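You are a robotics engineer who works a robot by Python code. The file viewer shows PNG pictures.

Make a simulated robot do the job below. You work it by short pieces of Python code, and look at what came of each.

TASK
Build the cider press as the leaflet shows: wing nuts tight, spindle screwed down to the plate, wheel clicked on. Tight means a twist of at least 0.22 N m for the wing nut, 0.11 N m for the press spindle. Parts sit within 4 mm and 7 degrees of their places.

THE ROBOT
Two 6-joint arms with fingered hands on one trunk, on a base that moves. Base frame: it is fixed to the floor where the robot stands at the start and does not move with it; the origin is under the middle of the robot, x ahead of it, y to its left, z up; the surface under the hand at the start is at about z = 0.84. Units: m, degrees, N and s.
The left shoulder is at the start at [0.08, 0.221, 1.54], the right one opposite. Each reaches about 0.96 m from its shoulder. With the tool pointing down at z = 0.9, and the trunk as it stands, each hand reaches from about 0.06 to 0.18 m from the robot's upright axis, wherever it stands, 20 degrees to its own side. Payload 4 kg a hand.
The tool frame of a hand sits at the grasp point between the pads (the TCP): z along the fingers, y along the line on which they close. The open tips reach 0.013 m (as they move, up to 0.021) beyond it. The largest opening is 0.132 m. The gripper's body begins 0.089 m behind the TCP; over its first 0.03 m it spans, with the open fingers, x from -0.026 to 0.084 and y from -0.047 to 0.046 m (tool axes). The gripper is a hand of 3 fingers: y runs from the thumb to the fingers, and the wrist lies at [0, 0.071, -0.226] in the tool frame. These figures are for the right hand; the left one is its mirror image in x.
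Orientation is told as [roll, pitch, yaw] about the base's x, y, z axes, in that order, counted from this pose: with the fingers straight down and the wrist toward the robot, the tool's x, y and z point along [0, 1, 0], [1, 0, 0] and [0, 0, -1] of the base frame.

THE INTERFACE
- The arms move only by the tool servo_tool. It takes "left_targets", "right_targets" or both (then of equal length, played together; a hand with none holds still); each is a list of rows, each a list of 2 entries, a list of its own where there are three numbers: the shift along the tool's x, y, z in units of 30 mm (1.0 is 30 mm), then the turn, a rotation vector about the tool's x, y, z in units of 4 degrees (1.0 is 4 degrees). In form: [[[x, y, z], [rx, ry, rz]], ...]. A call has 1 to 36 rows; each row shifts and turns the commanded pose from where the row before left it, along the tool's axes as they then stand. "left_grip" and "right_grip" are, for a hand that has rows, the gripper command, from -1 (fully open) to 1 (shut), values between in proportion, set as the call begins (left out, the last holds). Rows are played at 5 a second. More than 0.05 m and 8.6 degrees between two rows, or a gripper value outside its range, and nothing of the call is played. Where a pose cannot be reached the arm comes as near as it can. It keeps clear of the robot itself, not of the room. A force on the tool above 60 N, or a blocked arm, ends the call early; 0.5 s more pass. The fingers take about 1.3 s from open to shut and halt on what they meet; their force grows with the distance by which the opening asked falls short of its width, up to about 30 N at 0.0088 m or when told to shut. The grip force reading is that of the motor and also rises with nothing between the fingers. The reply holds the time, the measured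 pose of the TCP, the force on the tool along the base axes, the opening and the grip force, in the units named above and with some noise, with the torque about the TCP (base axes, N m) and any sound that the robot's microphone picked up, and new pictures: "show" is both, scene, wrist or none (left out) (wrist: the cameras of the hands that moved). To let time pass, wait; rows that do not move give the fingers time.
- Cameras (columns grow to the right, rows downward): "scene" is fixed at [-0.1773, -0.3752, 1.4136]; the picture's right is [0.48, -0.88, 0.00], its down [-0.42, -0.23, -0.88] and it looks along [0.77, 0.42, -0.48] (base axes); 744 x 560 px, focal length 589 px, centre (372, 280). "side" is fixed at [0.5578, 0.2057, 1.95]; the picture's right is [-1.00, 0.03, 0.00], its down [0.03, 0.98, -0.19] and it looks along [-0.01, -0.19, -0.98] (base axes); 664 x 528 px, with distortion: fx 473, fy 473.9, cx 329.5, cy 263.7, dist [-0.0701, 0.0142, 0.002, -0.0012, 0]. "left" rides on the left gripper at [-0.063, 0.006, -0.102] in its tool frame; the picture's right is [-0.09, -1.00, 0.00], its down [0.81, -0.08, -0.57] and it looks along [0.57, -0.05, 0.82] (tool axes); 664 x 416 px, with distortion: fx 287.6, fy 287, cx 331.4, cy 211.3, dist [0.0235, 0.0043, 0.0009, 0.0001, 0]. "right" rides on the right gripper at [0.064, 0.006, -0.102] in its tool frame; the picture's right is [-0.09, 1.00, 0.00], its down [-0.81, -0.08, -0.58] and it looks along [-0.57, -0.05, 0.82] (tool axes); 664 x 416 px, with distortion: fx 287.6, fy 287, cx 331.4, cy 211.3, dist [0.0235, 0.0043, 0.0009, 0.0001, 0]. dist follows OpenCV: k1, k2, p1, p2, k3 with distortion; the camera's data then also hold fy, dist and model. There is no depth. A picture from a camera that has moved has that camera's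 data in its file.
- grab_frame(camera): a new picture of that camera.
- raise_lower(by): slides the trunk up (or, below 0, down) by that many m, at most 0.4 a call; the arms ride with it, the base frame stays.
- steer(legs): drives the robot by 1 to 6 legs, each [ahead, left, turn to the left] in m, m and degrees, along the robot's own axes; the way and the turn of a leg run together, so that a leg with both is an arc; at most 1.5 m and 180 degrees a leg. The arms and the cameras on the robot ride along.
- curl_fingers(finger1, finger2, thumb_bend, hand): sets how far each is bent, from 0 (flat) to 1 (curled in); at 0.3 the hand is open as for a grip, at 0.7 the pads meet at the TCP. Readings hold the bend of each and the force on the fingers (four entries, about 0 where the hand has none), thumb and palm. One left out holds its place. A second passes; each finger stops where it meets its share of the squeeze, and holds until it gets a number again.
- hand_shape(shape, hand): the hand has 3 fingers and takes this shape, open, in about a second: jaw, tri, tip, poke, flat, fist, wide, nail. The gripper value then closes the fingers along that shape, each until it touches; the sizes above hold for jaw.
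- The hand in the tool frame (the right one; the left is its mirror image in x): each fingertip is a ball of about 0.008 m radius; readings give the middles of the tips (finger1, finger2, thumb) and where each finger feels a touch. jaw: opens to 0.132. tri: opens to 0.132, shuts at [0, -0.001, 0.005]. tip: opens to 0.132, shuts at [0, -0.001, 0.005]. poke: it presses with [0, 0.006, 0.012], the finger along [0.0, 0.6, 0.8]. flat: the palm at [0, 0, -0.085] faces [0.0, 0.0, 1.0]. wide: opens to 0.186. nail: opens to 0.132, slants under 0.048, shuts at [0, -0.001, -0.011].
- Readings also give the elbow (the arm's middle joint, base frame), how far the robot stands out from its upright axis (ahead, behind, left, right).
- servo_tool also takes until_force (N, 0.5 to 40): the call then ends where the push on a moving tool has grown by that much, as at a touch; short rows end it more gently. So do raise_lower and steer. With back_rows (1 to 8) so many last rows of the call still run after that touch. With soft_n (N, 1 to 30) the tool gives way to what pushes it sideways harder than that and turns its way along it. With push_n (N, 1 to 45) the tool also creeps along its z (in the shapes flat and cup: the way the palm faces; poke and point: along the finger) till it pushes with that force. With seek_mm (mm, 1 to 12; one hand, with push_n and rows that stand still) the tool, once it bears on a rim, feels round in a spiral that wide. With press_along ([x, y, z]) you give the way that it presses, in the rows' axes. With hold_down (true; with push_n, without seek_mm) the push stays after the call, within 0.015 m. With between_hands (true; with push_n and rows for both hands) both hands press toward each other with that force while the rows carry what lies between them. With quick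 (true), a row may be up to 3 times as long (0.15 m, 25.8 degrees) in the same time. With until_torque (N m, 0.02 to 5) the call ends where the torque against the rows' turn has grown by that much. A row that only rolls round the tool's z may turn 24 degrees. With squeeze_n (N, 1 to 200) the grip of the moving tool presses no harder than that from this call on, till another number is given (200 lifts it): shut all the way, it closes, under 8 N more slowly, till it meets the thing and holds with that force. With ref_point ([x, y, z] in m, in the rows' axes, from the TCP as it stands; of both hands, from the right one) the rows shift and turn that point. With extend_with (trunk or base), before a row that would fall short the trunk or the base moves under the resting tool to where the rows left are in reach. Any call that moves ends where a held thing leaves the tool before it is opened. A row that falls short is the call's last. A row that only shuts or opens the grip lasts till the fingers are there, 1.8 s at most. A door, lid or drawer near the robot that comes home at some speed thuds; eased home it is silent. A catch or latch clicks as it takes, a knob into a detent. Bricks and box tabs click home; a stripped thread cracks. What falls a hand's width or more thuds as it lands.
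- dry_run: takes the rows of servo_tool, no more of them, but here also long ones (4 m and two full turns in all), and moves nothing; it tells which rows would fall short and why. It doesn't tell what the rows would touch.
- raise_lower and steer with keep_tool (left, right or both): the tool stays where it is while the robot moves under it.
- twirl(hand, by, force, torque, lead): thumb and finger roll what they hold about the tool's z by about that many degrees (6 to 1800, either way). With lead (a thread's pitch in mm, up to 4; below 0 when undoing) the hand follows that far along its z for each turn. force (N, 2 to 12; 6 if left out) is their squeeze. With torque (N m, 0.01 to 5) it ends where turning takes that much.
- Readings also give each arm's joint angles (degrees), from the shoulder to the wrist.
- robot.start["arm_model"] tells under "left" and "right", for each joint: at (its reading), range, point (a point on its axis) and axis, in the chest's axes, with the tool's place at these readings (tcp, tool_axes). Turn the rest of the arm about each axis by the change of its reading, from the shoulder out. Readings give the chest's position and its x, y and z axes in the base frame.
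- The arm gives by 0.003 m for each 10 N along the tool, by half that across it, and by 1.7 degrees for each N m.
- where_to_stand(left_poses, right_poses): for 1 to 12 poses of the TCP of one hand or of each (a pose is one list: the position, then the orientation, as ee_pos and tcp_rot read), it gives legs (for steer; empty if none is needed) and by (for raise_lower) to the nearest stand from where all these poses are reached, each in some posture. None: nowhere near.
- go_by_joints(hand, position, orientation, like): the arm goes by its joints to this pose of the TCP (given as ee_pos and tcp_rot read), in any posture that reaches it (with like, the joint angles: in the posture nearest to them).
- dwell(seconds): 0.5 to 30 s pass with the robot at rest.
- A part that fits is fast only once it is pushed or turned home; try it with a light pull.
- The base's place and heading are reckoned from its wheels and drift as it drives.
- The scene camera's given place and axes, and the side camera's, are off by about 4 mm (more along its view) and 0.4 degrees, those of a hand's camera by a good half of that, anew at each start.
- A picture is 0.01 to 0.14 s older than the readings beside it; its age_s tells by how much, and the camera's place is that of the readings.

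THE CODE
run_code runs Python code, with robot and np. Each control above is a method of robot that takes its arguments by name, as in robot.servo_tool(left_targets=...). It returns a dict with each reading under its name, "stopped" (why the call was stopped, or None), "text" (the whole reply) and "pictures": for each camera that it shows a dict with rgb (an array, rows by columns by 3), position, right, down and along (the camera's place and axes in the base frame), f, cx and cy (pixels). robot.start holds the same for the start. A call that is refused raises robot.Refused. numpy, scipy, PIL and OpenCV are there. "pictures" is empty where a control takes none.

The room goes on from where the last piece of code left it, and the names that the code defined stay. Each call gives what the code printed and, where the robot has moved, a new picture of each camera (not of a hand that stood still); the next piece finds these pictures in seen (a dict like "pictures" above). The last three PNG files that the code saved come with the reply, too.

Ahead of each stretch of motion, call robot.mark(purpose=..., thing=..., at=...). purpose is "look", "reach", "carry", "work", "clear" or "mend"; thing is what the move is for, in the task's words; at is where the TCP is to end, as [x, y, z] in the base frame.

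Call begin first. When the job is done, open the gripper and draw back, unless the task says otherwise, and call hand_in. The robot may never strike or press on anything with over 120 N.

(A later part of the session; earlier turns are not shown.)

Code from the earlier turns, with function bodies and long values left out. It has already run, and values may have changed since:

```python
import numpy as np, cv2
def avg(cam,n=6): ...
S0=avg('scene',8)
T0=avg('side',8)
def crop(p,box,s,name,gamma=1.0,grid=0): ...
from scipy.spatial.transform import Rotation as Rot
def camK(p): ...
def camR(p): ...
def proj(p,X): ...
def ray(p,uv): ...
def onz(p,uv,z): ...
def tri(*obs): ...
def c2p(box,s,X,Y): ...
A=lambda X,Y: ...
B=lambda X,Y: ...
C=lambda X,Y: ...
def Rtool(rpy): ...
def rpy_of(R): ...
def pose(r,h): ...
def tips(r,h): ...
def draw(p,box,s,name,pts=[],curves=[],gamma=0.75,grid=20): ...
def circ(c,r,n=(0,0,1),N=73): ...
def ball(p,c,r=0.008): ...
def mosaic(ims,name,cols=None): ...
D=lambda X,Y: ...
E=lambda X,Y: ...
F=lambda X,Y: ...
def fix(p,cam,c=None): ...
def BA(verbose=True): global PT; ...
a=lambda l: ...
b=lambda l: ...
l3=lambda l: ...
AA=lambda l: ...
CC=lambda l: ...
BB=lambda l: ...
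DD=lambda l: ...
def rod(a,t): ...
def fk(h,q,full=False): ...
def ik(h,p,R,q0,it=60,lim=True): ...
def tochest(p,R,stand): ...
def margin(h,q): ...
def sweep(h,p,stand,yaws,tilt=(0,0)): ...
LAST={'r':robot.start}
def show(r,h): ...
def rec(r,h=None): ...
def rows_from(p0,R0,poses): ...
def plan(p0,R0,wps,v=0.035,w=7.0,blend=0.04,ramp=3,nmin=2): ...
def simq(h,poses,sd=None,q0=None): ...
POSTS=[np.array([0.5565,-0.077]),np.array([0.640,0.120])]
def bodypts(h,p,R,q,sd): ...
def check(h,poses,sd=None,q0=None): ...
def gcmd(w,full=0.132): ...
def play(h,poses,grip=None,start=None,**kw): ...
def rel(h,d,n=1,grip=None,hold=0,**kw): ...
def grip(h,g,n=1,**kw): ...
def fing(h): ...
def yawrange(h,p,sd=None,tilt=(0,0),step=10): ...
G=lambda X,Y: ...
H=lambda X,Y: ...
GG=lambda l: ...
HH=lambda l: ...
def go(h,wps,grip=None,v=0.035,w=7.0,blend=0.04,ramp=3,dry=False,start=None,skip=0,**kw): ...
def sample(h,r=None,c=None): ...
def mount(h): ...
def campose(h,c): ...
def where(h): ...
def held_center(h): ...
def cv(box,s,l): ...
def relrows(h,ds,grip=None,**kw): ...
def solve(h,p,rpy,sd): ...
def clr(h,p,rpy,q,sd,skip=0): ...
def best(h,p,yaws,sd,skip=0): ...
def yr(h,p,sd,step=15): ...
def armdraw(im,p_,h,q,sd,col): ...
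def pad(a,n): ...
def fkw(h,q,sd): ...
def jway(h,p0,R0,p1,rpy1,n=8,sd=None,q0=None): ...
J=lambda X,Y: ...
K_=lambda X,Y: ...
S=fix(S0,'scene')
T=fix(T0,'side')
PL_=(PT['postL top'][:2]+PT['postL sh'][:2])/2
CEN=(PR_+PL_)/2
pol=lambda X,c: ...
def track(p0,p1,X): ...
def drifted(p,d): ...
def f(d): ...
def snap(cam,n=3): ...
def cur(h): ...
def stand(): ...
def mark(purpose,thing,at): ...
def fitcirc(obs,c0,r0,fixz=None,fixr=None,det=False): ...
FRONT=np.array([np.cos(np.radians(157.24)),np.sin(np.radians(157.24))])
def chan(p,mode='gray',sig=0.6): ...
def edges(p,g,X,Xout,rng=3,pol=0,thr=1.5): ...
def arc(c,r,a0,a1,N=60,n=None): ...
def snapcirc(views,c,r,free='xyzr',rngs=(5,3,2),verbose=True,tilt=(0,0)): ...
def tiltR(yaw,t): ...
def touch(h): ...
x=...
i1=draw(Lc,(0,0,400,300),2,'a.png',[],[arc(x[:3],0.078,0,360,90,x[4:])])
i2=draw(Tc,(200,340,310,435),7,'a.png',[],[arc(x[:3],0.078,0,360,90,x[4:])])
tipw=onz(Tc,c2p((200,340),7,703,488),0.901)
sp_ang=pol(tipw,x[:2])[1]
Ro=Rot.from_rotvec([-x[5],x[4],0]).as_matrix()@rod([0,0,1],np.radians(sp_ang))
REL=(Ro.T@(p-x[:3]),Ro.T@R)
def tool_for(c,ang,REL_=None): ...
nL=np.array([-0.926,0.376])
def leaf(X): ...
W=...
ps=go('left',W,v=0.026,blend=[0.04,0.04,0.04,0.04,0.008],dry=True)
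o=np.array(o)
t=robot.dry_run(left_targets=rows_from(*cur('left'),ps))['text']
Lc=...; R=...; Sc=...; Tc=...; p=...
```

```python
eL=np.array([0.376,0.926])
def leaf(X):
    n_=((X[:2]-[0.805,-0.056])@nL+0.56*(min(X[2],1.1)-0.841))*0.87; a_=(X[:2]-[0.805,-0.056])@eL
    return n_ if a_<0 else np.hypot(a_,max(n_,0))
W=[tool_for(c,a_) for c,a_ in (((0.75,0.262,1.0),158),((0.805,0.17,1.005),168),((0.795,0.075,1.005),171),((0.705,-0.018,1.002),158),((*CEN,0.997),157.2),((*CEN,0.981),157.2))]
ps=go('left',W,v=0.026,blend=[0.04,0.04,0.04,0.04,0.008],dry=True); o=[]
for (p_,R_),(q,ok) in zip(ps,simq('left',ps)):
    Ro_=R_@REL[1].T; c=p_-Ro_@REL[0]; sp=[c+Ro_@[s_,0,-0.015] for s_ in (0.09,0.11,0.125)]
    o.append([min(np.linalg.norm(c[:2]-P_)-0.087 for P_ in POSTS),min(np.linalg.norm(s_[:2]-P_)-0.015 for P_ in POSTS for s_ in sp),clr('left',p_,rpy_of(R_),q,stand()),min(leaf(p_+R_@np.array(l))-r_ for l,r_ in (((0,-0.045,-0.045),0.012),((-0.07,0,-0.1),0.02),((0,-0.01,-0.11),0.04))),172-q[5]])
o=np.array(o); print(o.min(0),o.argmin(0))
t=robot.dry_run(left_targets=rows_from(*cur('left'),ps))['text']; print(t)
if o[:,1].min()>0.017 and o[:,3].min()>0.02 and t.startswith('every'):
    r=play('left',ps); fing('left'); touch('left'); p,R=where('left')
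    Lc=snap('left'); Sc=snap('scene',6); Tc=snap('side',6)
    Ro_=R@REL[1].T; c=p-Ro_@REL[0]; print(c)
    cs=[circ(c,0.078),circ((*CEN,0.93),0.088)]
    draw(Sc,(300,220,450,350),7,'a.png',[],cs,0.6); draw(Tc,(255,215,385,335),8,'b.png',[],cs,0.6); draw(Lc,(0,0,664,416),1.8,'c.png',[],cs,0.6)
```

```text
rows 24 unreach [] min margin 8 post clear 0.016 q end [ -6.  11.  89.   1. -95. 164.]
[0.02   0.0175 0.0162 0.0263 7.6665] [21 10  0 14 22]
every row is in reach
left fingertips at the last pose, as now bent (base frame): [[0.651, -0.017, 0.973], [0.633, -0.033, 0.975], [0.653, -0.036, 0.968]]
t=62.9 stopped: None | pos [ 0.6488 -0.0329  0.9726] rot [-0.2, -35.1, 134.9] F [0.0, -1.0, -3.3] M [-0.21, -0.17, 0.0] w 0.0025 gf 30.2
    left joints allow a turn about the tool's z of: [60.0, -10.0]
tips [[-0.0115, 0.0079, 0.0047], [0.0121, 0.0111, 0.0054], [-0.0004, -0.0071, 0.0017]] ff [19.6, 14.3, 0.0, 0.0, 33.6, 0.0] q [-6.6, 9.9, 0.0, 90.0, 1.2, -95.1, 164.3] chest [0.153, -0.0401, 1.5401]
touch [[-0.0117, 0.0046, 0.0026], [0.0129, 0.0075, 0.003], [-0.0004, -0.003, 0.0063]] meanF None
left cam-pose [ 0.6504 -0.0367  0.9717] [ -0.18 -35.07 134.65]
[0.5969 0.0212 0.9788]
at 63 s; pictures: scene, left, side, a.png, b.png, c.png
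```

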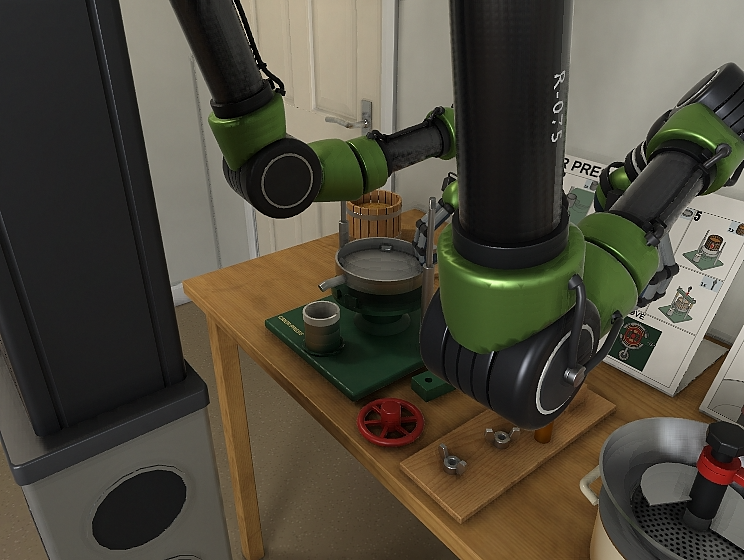

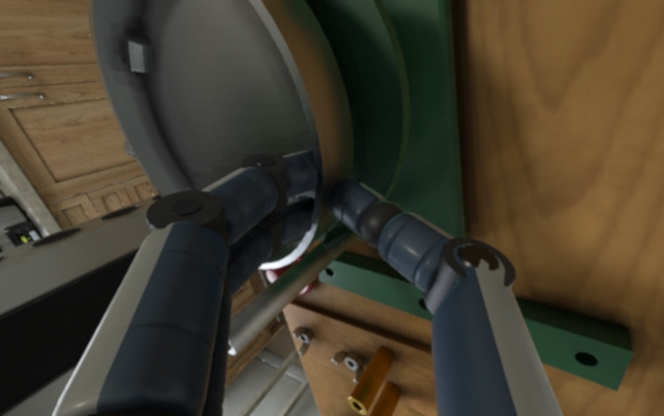

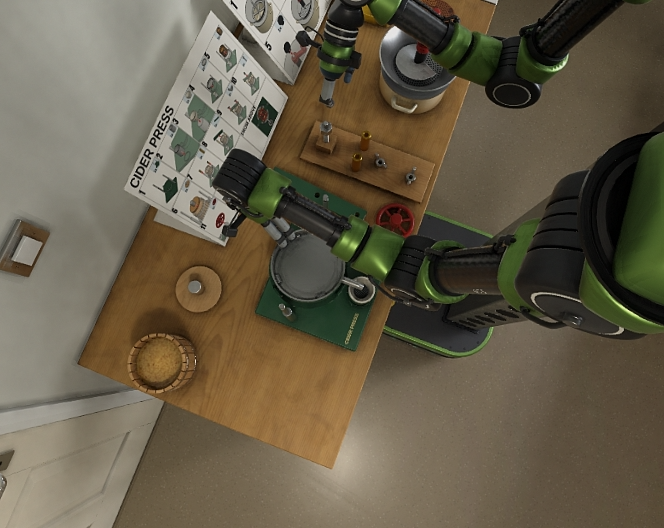

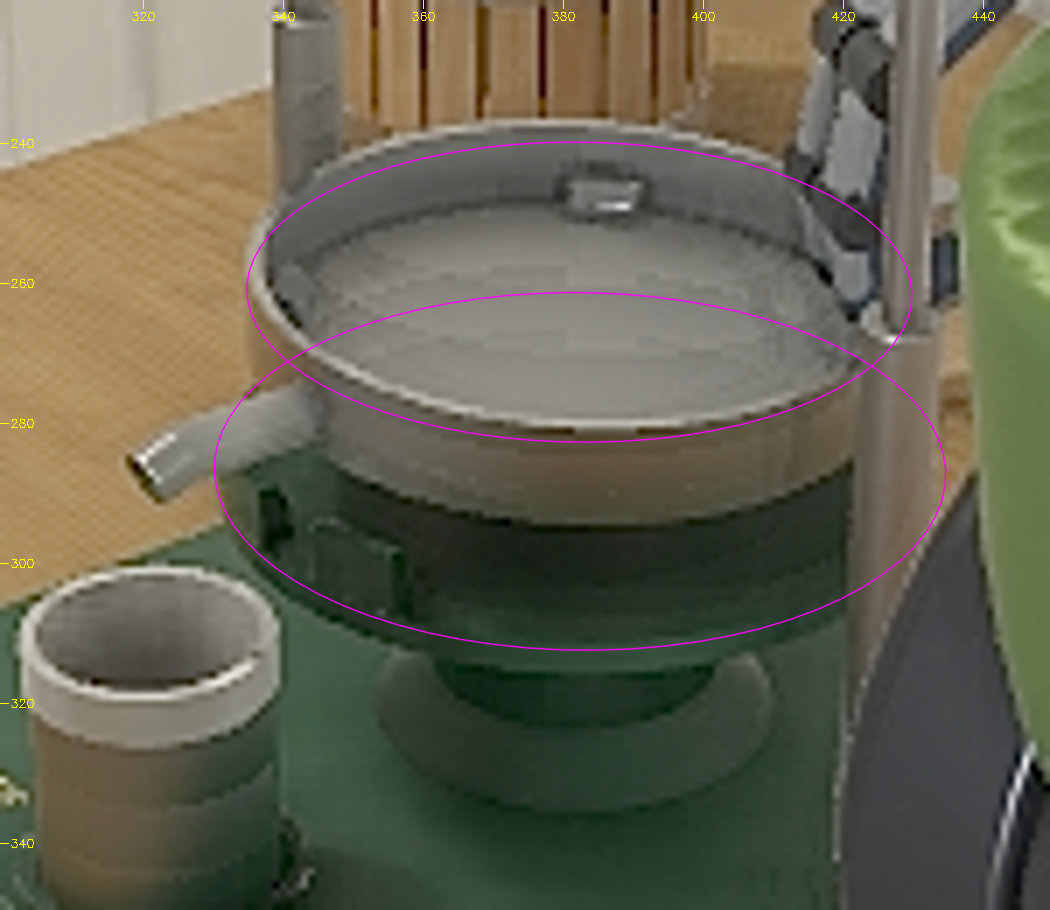

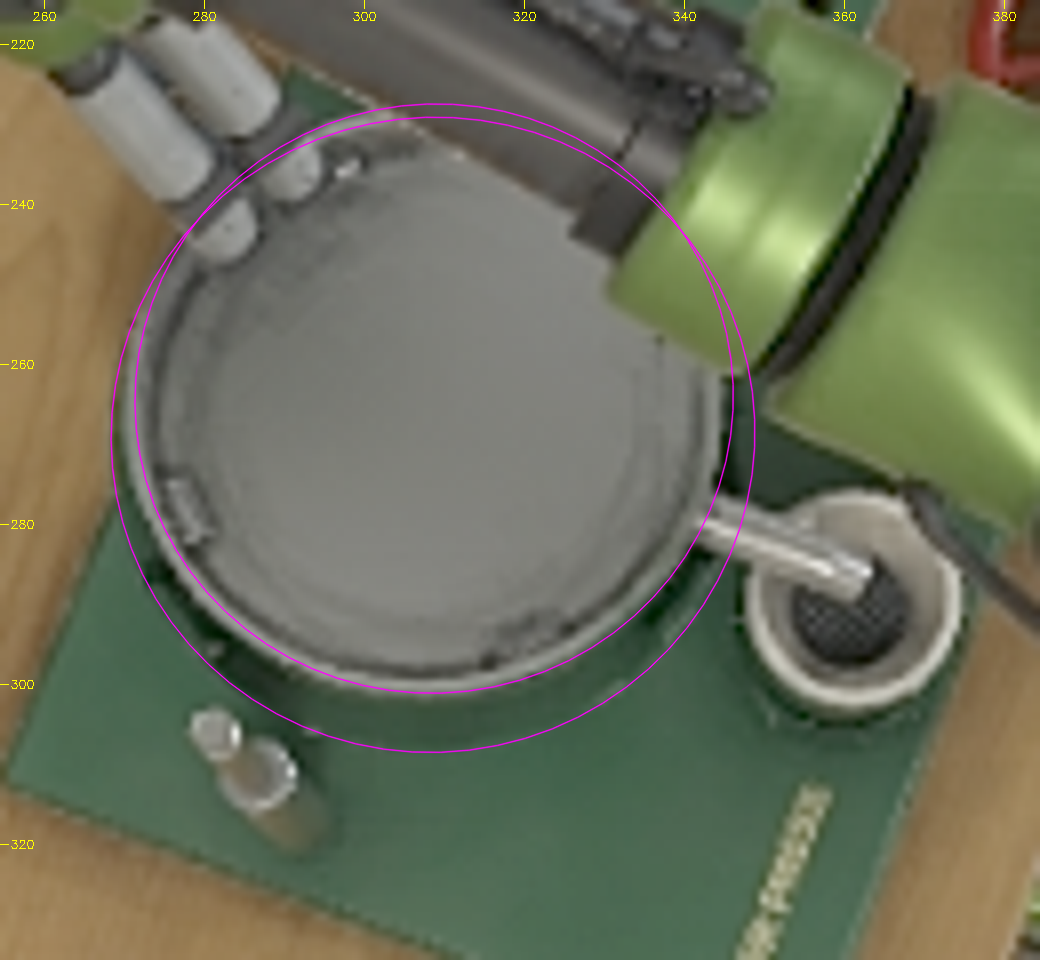

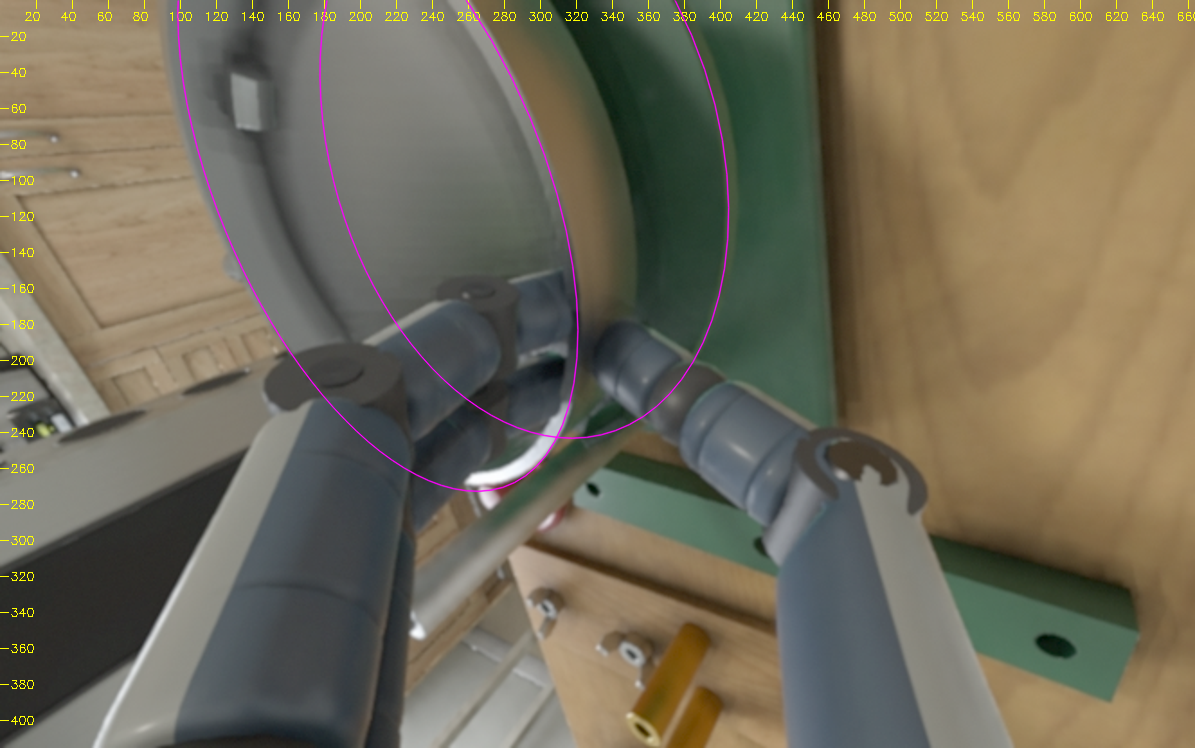

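```python
x=snapcirc([(Tc,'blue',-1,[(-20,145)]),(Sc,'gray',-1,[(0,130)]),(Sc,'br',-1,[(170,250)])],(0.600,0.022,0.982),0.078,'xyzab',(4,3,2),tilt=(0.01,-0.01))
cs=[arc(x[:3],0.078,0,360,90,x[4:])]
i1=draw(Sc,(310,220,440,310),6,'a.png',[],cs,0.6); i2=draw(Tc,(260,215,375,305),6,'b.png',[],cs,0.6); mosaic([i1,i2],'a.png')
tipw,e=tri((Sc,c2p((300,220),7,143,478)),(Tc,c2p((255,215),8,865,582))); print(tipw,e,pol(tipw,x[:2]))
print([pol(onz(Tc,c2p((255,215),8,*q),0.97),x[:2]) for q in ((715,520),(800,553))])
xp=snapcirc([(fix(T0,'side'),'gray',0,[(-60,20),(50,130),(190,260)]),(fix(S0,'scene'),'rg',1,[(-20,25),(48,120)])],(*CEN,0.93),0.087,'xyzr',(2,1.5))
```

```text
fit [0.5993 0.0224 0.9826 0.078 ] tilt [ 0.  -2.5] n 86 med 0.18
[0.4861 0.0722 0.9666] [array([-0.3,  0. ]), array([-0.1, -0.2])] (0.1236, 156.2)
[(0.0817, 156.1), (0.1055, 156.3)]
fit [0.6004 0.023  0.9302 0.0869] tilt [0. 0.] n 82 med 0.02
at 63 s; pictures: b.png, a.png
```

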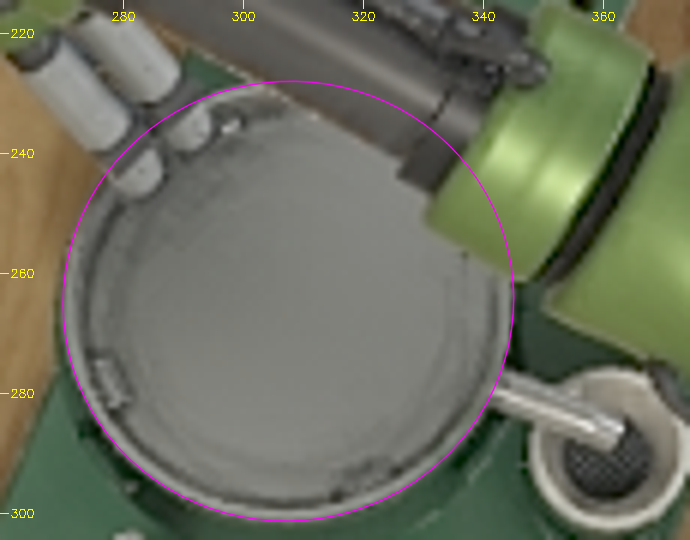

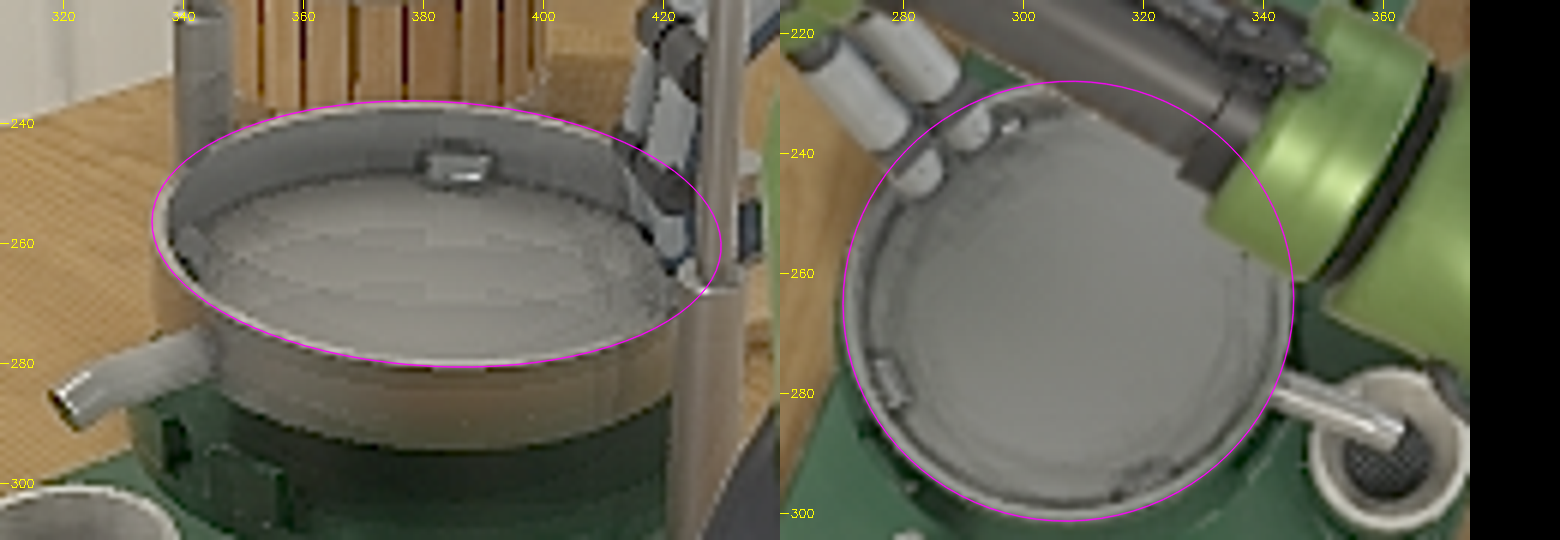

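```python
Ro=Rot.from_rotvec([-x[5],x[4],0]).as_matrix()@rod([0,0,1],np.radians(156.2))
p,R=cur('left'); REL=(Ro.T@(p-x[:3]),Ro.T@R)
PC=np.array([0.5999,0.0224])
ps=[tool_for((*PC,z),157.1) for z in (0.978,0.973,0.968,0.963,0.959,0.956,0.953,0.950)]
check('left',ps)
r=play('left',ps,until_force=4); fing('left'); p,R=where('left'); Ro_=R@REL[1].T; print(p-Ro_@REL[0])
Sc=snap('scene',6); Tc=snap('side',6)
x=snapcirc([(Tc,'blue',-1,[(-20,145)]),(Sc,'gray',-1,[(0,130)]),(Sc,'br',-1,[(170,250)])],p-Ro_@REL[0],0.078,'xyzab',(4,3,2))
cs=[arc(x[:3],0.078,0,360,90,x[4:])]
draw(Sc,(300,220,450,350),7,'a.png',[],cs,0.6); draw(Tc,(255,215,385,335),8,'b.png',[],cs,0.6);
```

```text
rows 8 unreach [] min margin 8 post clear 0.026 q end [ -5.  10.  85.   3. -89. 164.]
t=65.1 stopped: stopped in row 8 (left hand): the force on the tool changed by as much as was asked; the commanded pose now lies on the row's line, as far along as the tool got | pos [ 0.6513 -0.0337  0.9496] rot [1.7, -33.5, 134.9] F [0.2, -0.1, -2.1] M [-0.18, -0.17, -0.02] w 0.0028 gf 30.0
    left joints allow a turn about the tool's z of: [70.0, 0.0] / stopped in row 8 (left hand): the force on the tool changed by as much as was asked; the commanded pose now lies on the row's line, as far along as the tool got
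tips [[-0.0115, 0.0079, 0.0047], [0.0121, 0.0111, 0.0054], [-0.0008, -0.007, 0.0028]] ff [20.1, 15.2, 0.0, 0.0, 34.9, 0.0] q [-5.3, 9.3, 0.0, 87.3, 3.2, -90.6, 164.1] chest [0.1535, -0.0404, 1.54]
left cam-pose [ 0.6522 -0.0363  0.9497] [  1.68 -33.44 134.74]
[0.5999 0.0222 0.9583]
fit [0.6008 0.0225 0.9578 0.078 ] tilt [ 1.  -0.6] n 85 med 0.23
at 65 s; pictures: scene, left, side, a.png, b.png
```

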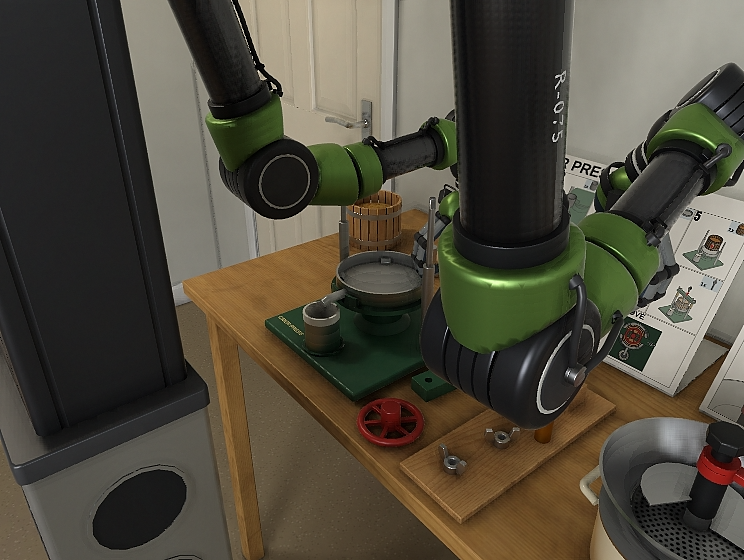

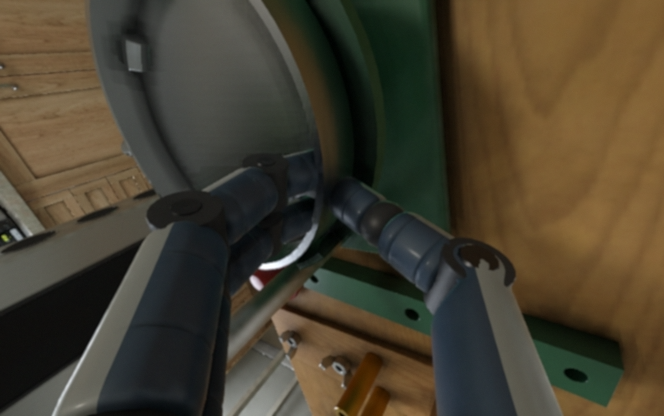

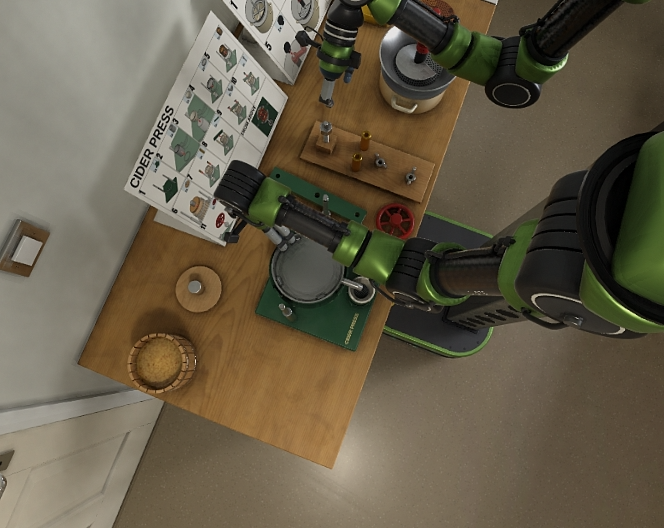

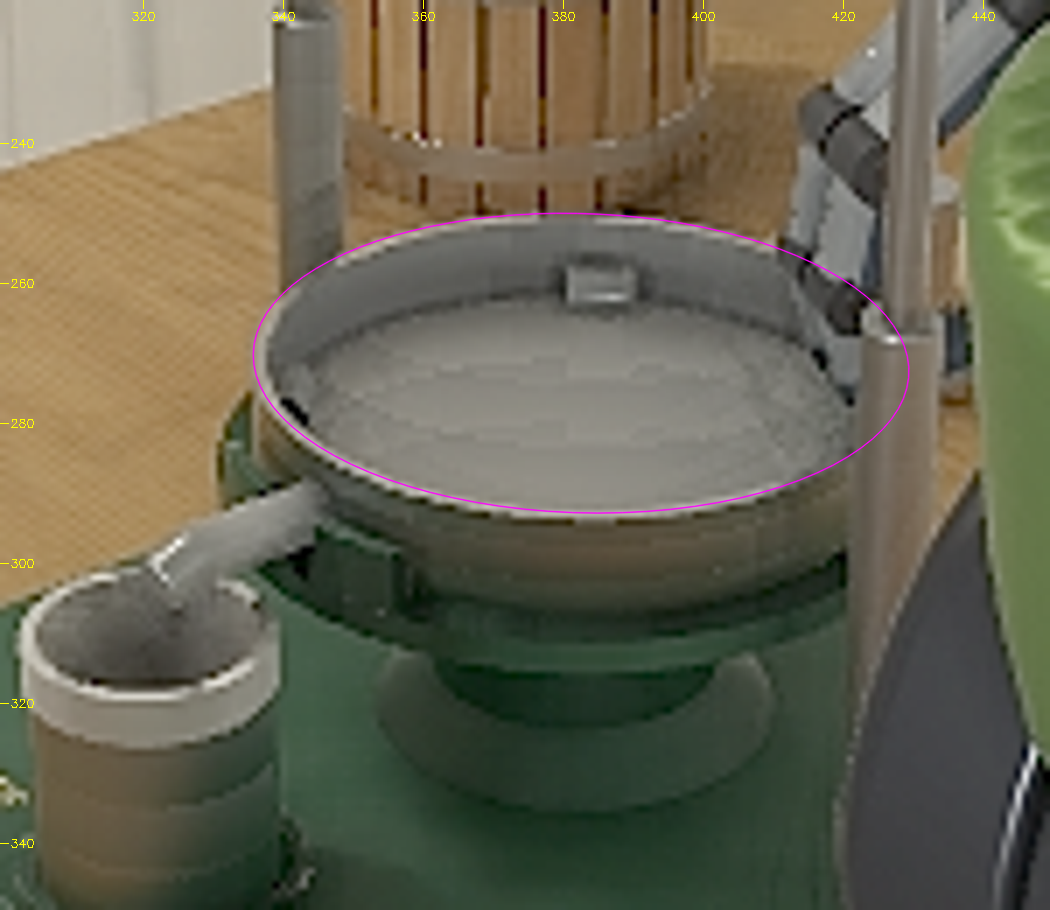

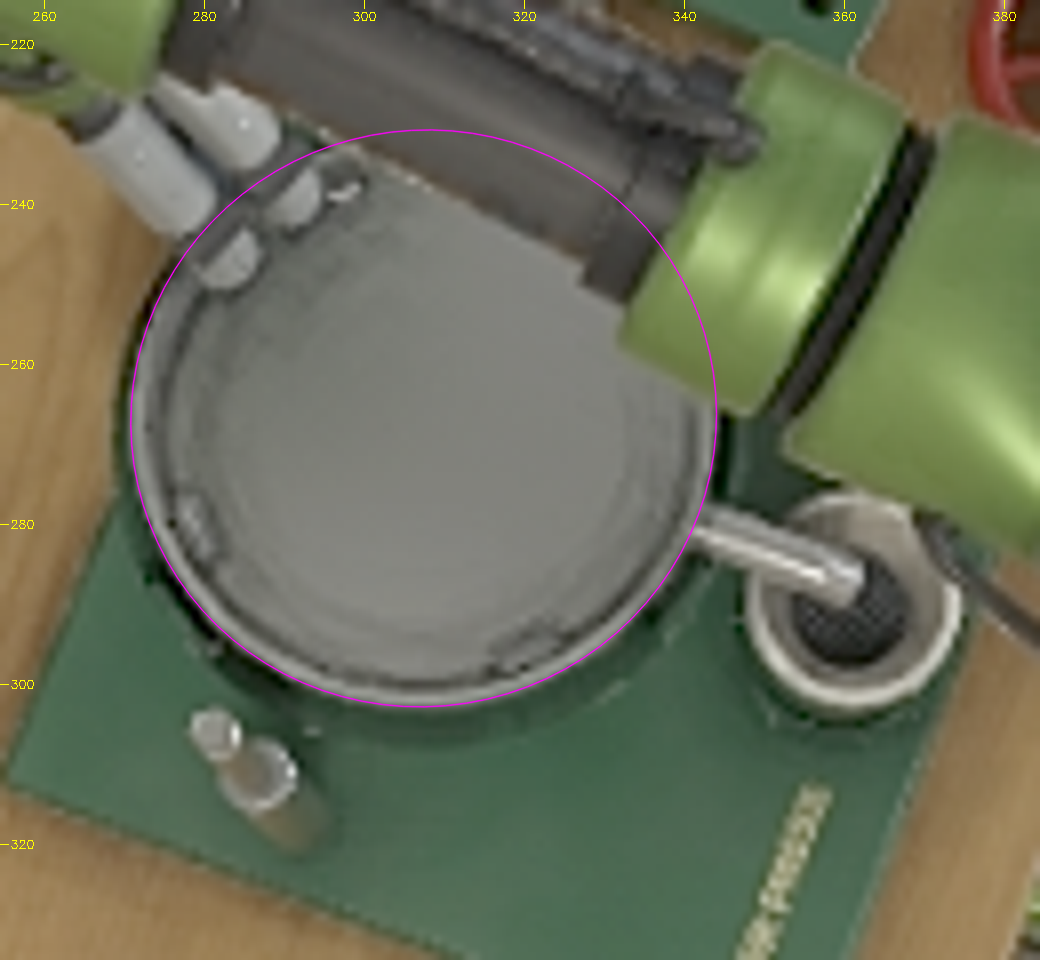

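```python
BK=np.array([0.9243,0.2138])
p,R=cur('left')
mark('clear','tray',(p[0],p[1],1.0))
r=grip('left',gcmd(0.013,0.186)); fing('left'); p,R=where('left')
mark('reach','basket',(*BK,0.934))
W=[(p+[0,0,0.045],tiltR(132,-30)),((0.73,-0.02,1.025),tiltR(132,-15)),((0.86,0.15,1.015),tiltR(135,-2)),((*BK,0.975),(0,0,135))]
ps=go('left',W,blend=[0.025,0.06,0.06],dry=True)
print(min(leaf(p_+R_@np.array(l))-r_ for p_,R_ in ps for l,r_ in (((0,-0.085,0),0.012),((-0.07,0,-0.1),0.02))), min(np.linalg.norm((p_+R_@[0,0.085,0])[:2]-PL_) for p_,R_ in ps))
r=play('left',ps[:3]); 
r=play('left',ps[3:],grip=gcmd(0.15,0.186),start=ps[2]) if False else r
where('left'); print(len(ps),ps[2][0])
```

```text
t=66.3 stopped: None | pos [ 0.6516 -0.0322  0.9498] rot [1.8, -33.7, 135.0] F [-0.8, -0.2, 0.5] M [-0.03, -0.03, 0.01] w 0.0145 gf 0.1
    left joints allow a turn about the tool's z of: [70.0, 0.0]
tips [[-0.0125, 0.0134, 0.0049], [0.0121, 0.0155, 0.005], [0.0003, -0.0132, 0.0029]] ff [0.0, 0.1, 0.0, 0.0, 0.1, 0.0] q [-5.3, 9.4, 0.0, 87.1, 3.2, -90.6, 164.2] chest [0.1527, -0.0401, 1.5401]
left cam-pose [ 0.6517 -0.0364  0.9496] [  1.71 -33.52 134.73]
rows 16 unreach [] min margin 8 post clear 0.030 q end [ 36.  34.  54.  36. -68. 114.]
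0.06641615140242417 0.07420122247614745
t=67.5 stopped: None | pos [ 0.6631 -0.03    0.996 ] rot [0.4, -28.1, 132.3] F [1.1, 0.2, -0.7] M [-0.02, -0.01, 0.0] w 0.0136 gf 0.1
    left joints allow a turn about the tool's z of: [50.0, -10.0]
left cam-pose [ 0.6629 -0.0327  0.995 ] [  0.41 -28.   131.98]
16 [ 0.6621 -0.0342  0.9962]
at 68 s; pictures: scene, left, side
```

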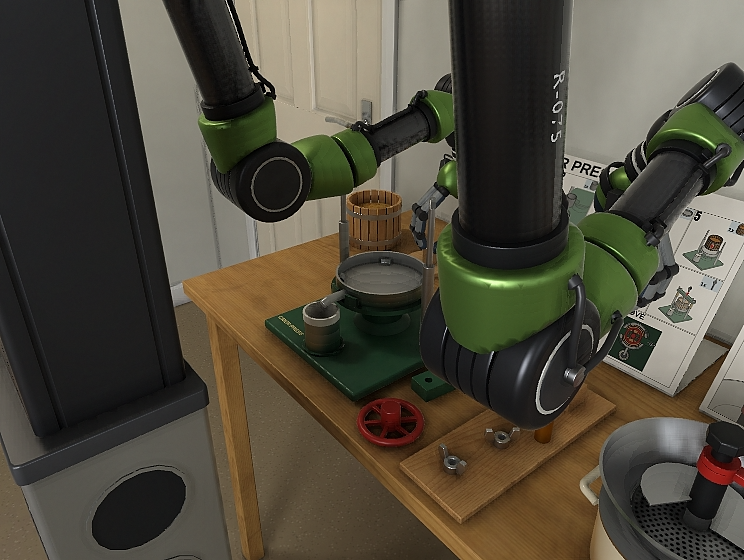

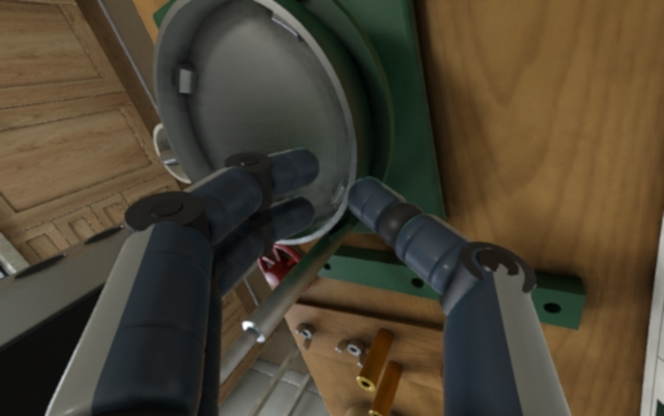

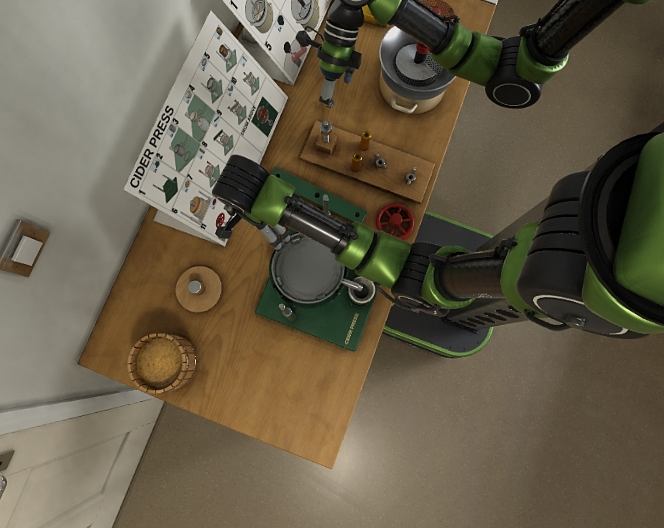

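```python
r=go('left',W[1:],blend=0.06,grip=gcmd(0.15,0.186)); fing('left'); p,R=where('left')
Lc=snap('left'); Sc=snap('scene',6); Tc=snap('side',6); S_tray,T_tray=Sc,Tc
xt=snapcirc([(Sc,'gray',-1,[(0,130)]),(Sc,'br',-1,[(170,250)]),(Tc,'blue',-1,[(-180,-20),(-20,30)])],(0.6,0.0224,0.956),0.078,'xyzab',(3,2))
draw(Lc,(0,0,664,416),1.8,'a.png',[],[circ((*BK,0.940),0.0623),circ((*BK,0.940),0.055)]);
draw(Sc,(300,220,450,350),7,'b.png',[],[arc(xt[:3],0.078,0,360,90,xt[4:])],0.6);
```

```text
rows 14 unreach [] min margin 12 post clear 0.044 q end [ 36.  34.  54.  36. -68. 114.]
t=71.6 stopped: None | pos [0.9238 0.2161 0.9765] rot [0.0, -0.1, 135.1] F [1.0, 1.1, 0.4] M [0.01, 0.01, -0.01] w 0.1476 gf 0.1
    left joints allow a turn about the tool's z of: [50.0, -40.0]
tips [[-0.0127, 0.0832, 0.0001], [0.0117, 0.0827, -0.0001], [0.0001, -0.0844, -0.0006]] ff [0.0, 0.0, 0.1, 0.0, 0.1, 0.1] q [35.9, 32.7, 0.0, 56.7, 35.6, -69.6, 115.0] chest [0.1543, -0.0386, 1.5401]
left cam-pose [0.9256 0.2135 0.9772] [ -0.04  -0.15 134.71]
fit [0.6004 0.023  0.9568 0.078 ] tilt [ 0.3 -0.2] n 88 med 0.03
at 72 s; pictures: scene, left, side, a.png, b.png
```

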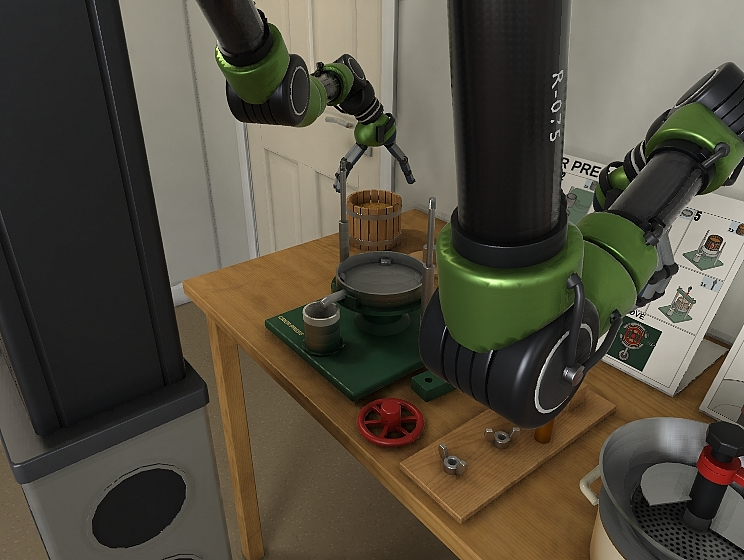

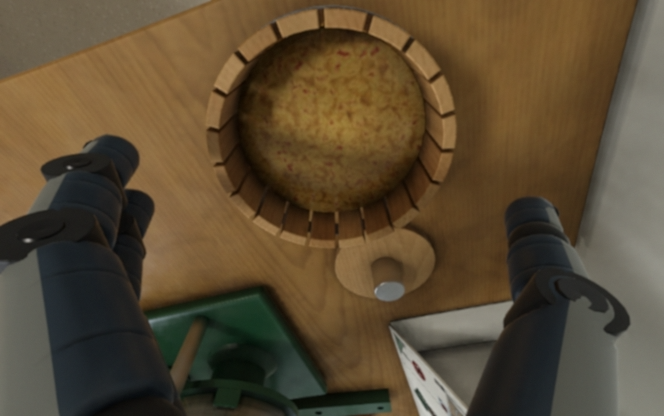

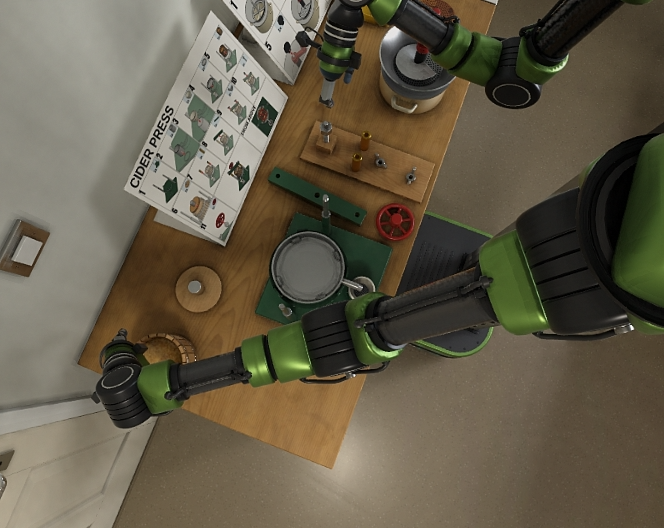

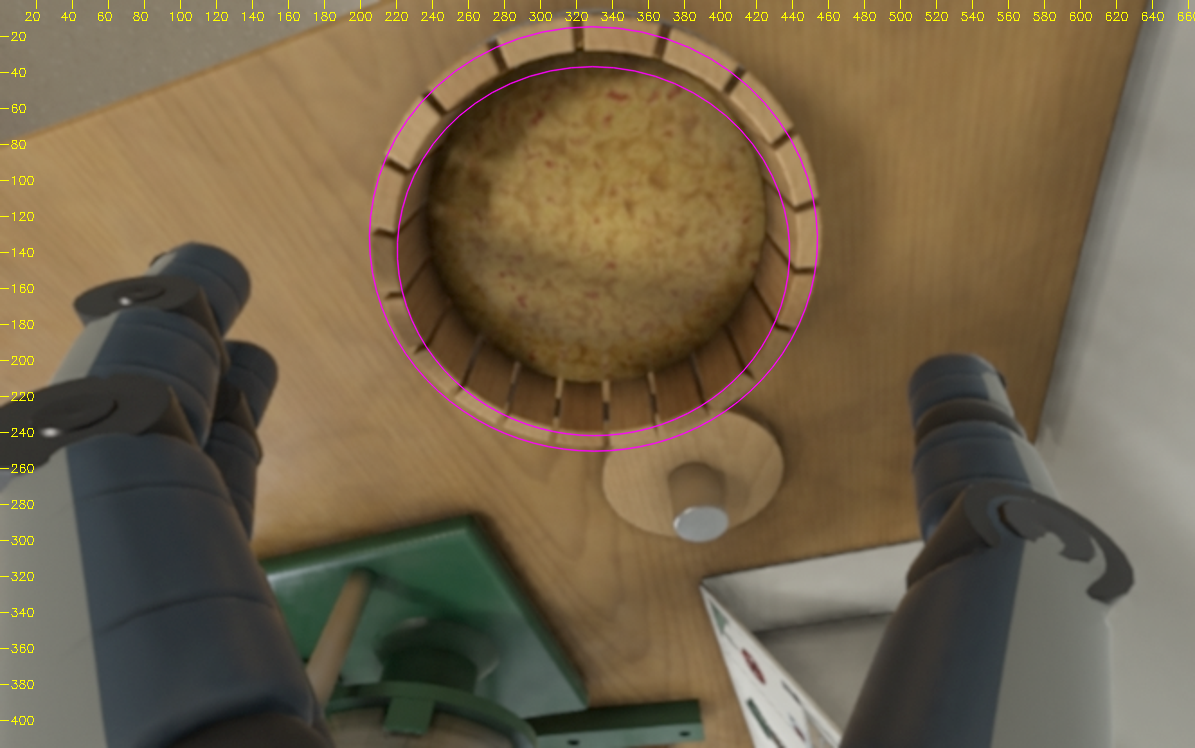

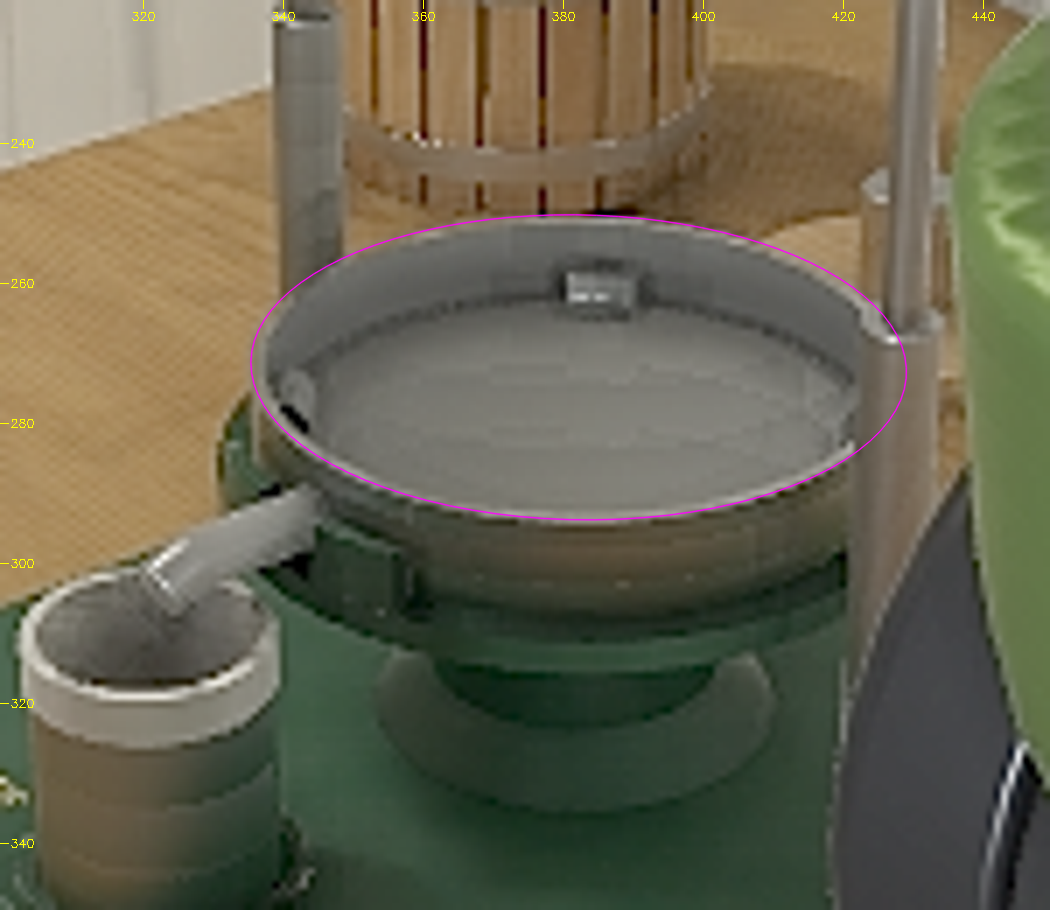

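```python
xb=snapcirc([(Lc,'gray',-1,[(-30,180)])],(0.926,0.215,0.940),0.0623,'xyr',(4,2))
xb2=snapcirc([(Lc,'gray',1,[(-40,120)]),(Lc,'gray',-1,[(190,260)])],(0.926,0.215,0.940),0.056,'xy',(4,2))
print('knob',tri((Lc,c2p((0,0),1.8,701,523)),(S,A(1000,385)),(T,C(296,409))))
BKc=np.array([0.9255,0.2148]) if np.linalg.norm(xb[:2]-[0.9255,0.2148])>0.002 else xb[:2]
print(BKc)
r=go('left',[((*BKc,0.933),(0,0,135))],v=0.02,ramp=2)
r=grip('left',1,squeeze_n=30); fing('left'); touch('left'); pg,Rg=where('left'); Lg=snap('left',2)
mark('carry','basket',(*PC,1.03))
r=relrows('left',[(0,0,0.002),(0,0,0.004),(0,0,0.004),(0,0,0.003),(0,0,0),(0,0,0),(0,0,0)]); fing('left'); touch('left'); where('left')
Lc=snap('left',2); Sc=snap('scene',5)
mosaic([Lg['rgb'],Lc['rgb']],'a.png'); crop(Sc,(320,130,440,270),7,'b.png',0.7)
```

```text
fit [0.926  0.2148 0.94   0.0623] tilt [0. 0.] n 38 med 0.20
fit [0.9261 0.215  0.94   0.056 ] tilt [0. 0.] n 38 med 0.23
knob (array([0.8626, 0.0481, 0.8866]), [array([0.4, 0.7]), array([-0.1,  0.3]), array([-0.1,  0.2])])
[0.926  0.2148]
rows 5 unreach [] min margin 41 post clear 0.084 q end [ 36.  36.  43.  38. -61. 108.]
t=72.9 stopped: None | pos [0.9232 0.2177 0.9318] rot [0.0, -0.1, 135.1] F [-1.0, 0.3, 0.2] M [0.0, 0.02, -0.01] w 0.1476 gf 0.1
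    left joints allow a turn about the tool's z of: [30.0, -40.0]
t=74.4 stopped: None | pos [0.9239 0.2161 0.9329] rot [0.1, -0.1, 135.6] F [0.8, -0.4, 0.2] M [-0.03, -0.01, 0.09] w 0.1249 gf 30.8
    left joints allow a turn about the tool's z of: [30.0, -40.0]
tips [[-0.0115, 0.068, 0.0062], [0.0117, 0.0669, 0.0062], [0.0001, -0.0704, 0.0042]] ff [13.9, 12.7, 0.0, 0.0, 28.3, 0.0] q [36.0, 34.9, 0.0, 45.4, 37.9, -62.1, 109.5] chest [0.1546, -0.039, 1.5402]
touch [[-0.0111, 0.0633, -0.0001], [0.0106, 0.0621, 0.0003], [-0.0003, -0.0612, -0.0083]] meanF [0.15, -0.03, 0.02]
left cam-pose [0.9246 0.2132 0.9332] [  0.04  -0.17 135.33]
t=76.0 stopped: None | pos [0.9248 0.2172 0.945 ] rot [0.2, -0.2, 135.6] F [-0.1, -0.3, -8.1] M [0.01, 0.02, 0.0] w 0.1234 gf 29.4
    left joints allow a turn about the tool's z of: [30.0, -40.0]
tips [[-0.0115, 0.068, 0.0062], [0.0117, 0.0669, 0.0062], [0.0002, -0.0689, 0.0047]] ff [16.7, 17.2, 0.0, 0.0, 33.4, 0.0] q [36.0, 34.0, 0.0, 49.4, 37.0, -64.6, 111.5] chest [0.1556, -0.0375, 1.5396]
touch [[-0.0106, 0.0631, 0.0003], [0.01, 0.0615, 0.0013], [0.0, -0.061, -0.0075]] meanF [0.12, 0.02, -8.02]
left cam-pose [0.9249 0.2132 0.9454] [  0.17  -0.14 135.28]
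at 76 s; pictures: scene, left, side, a.png, b.png
```

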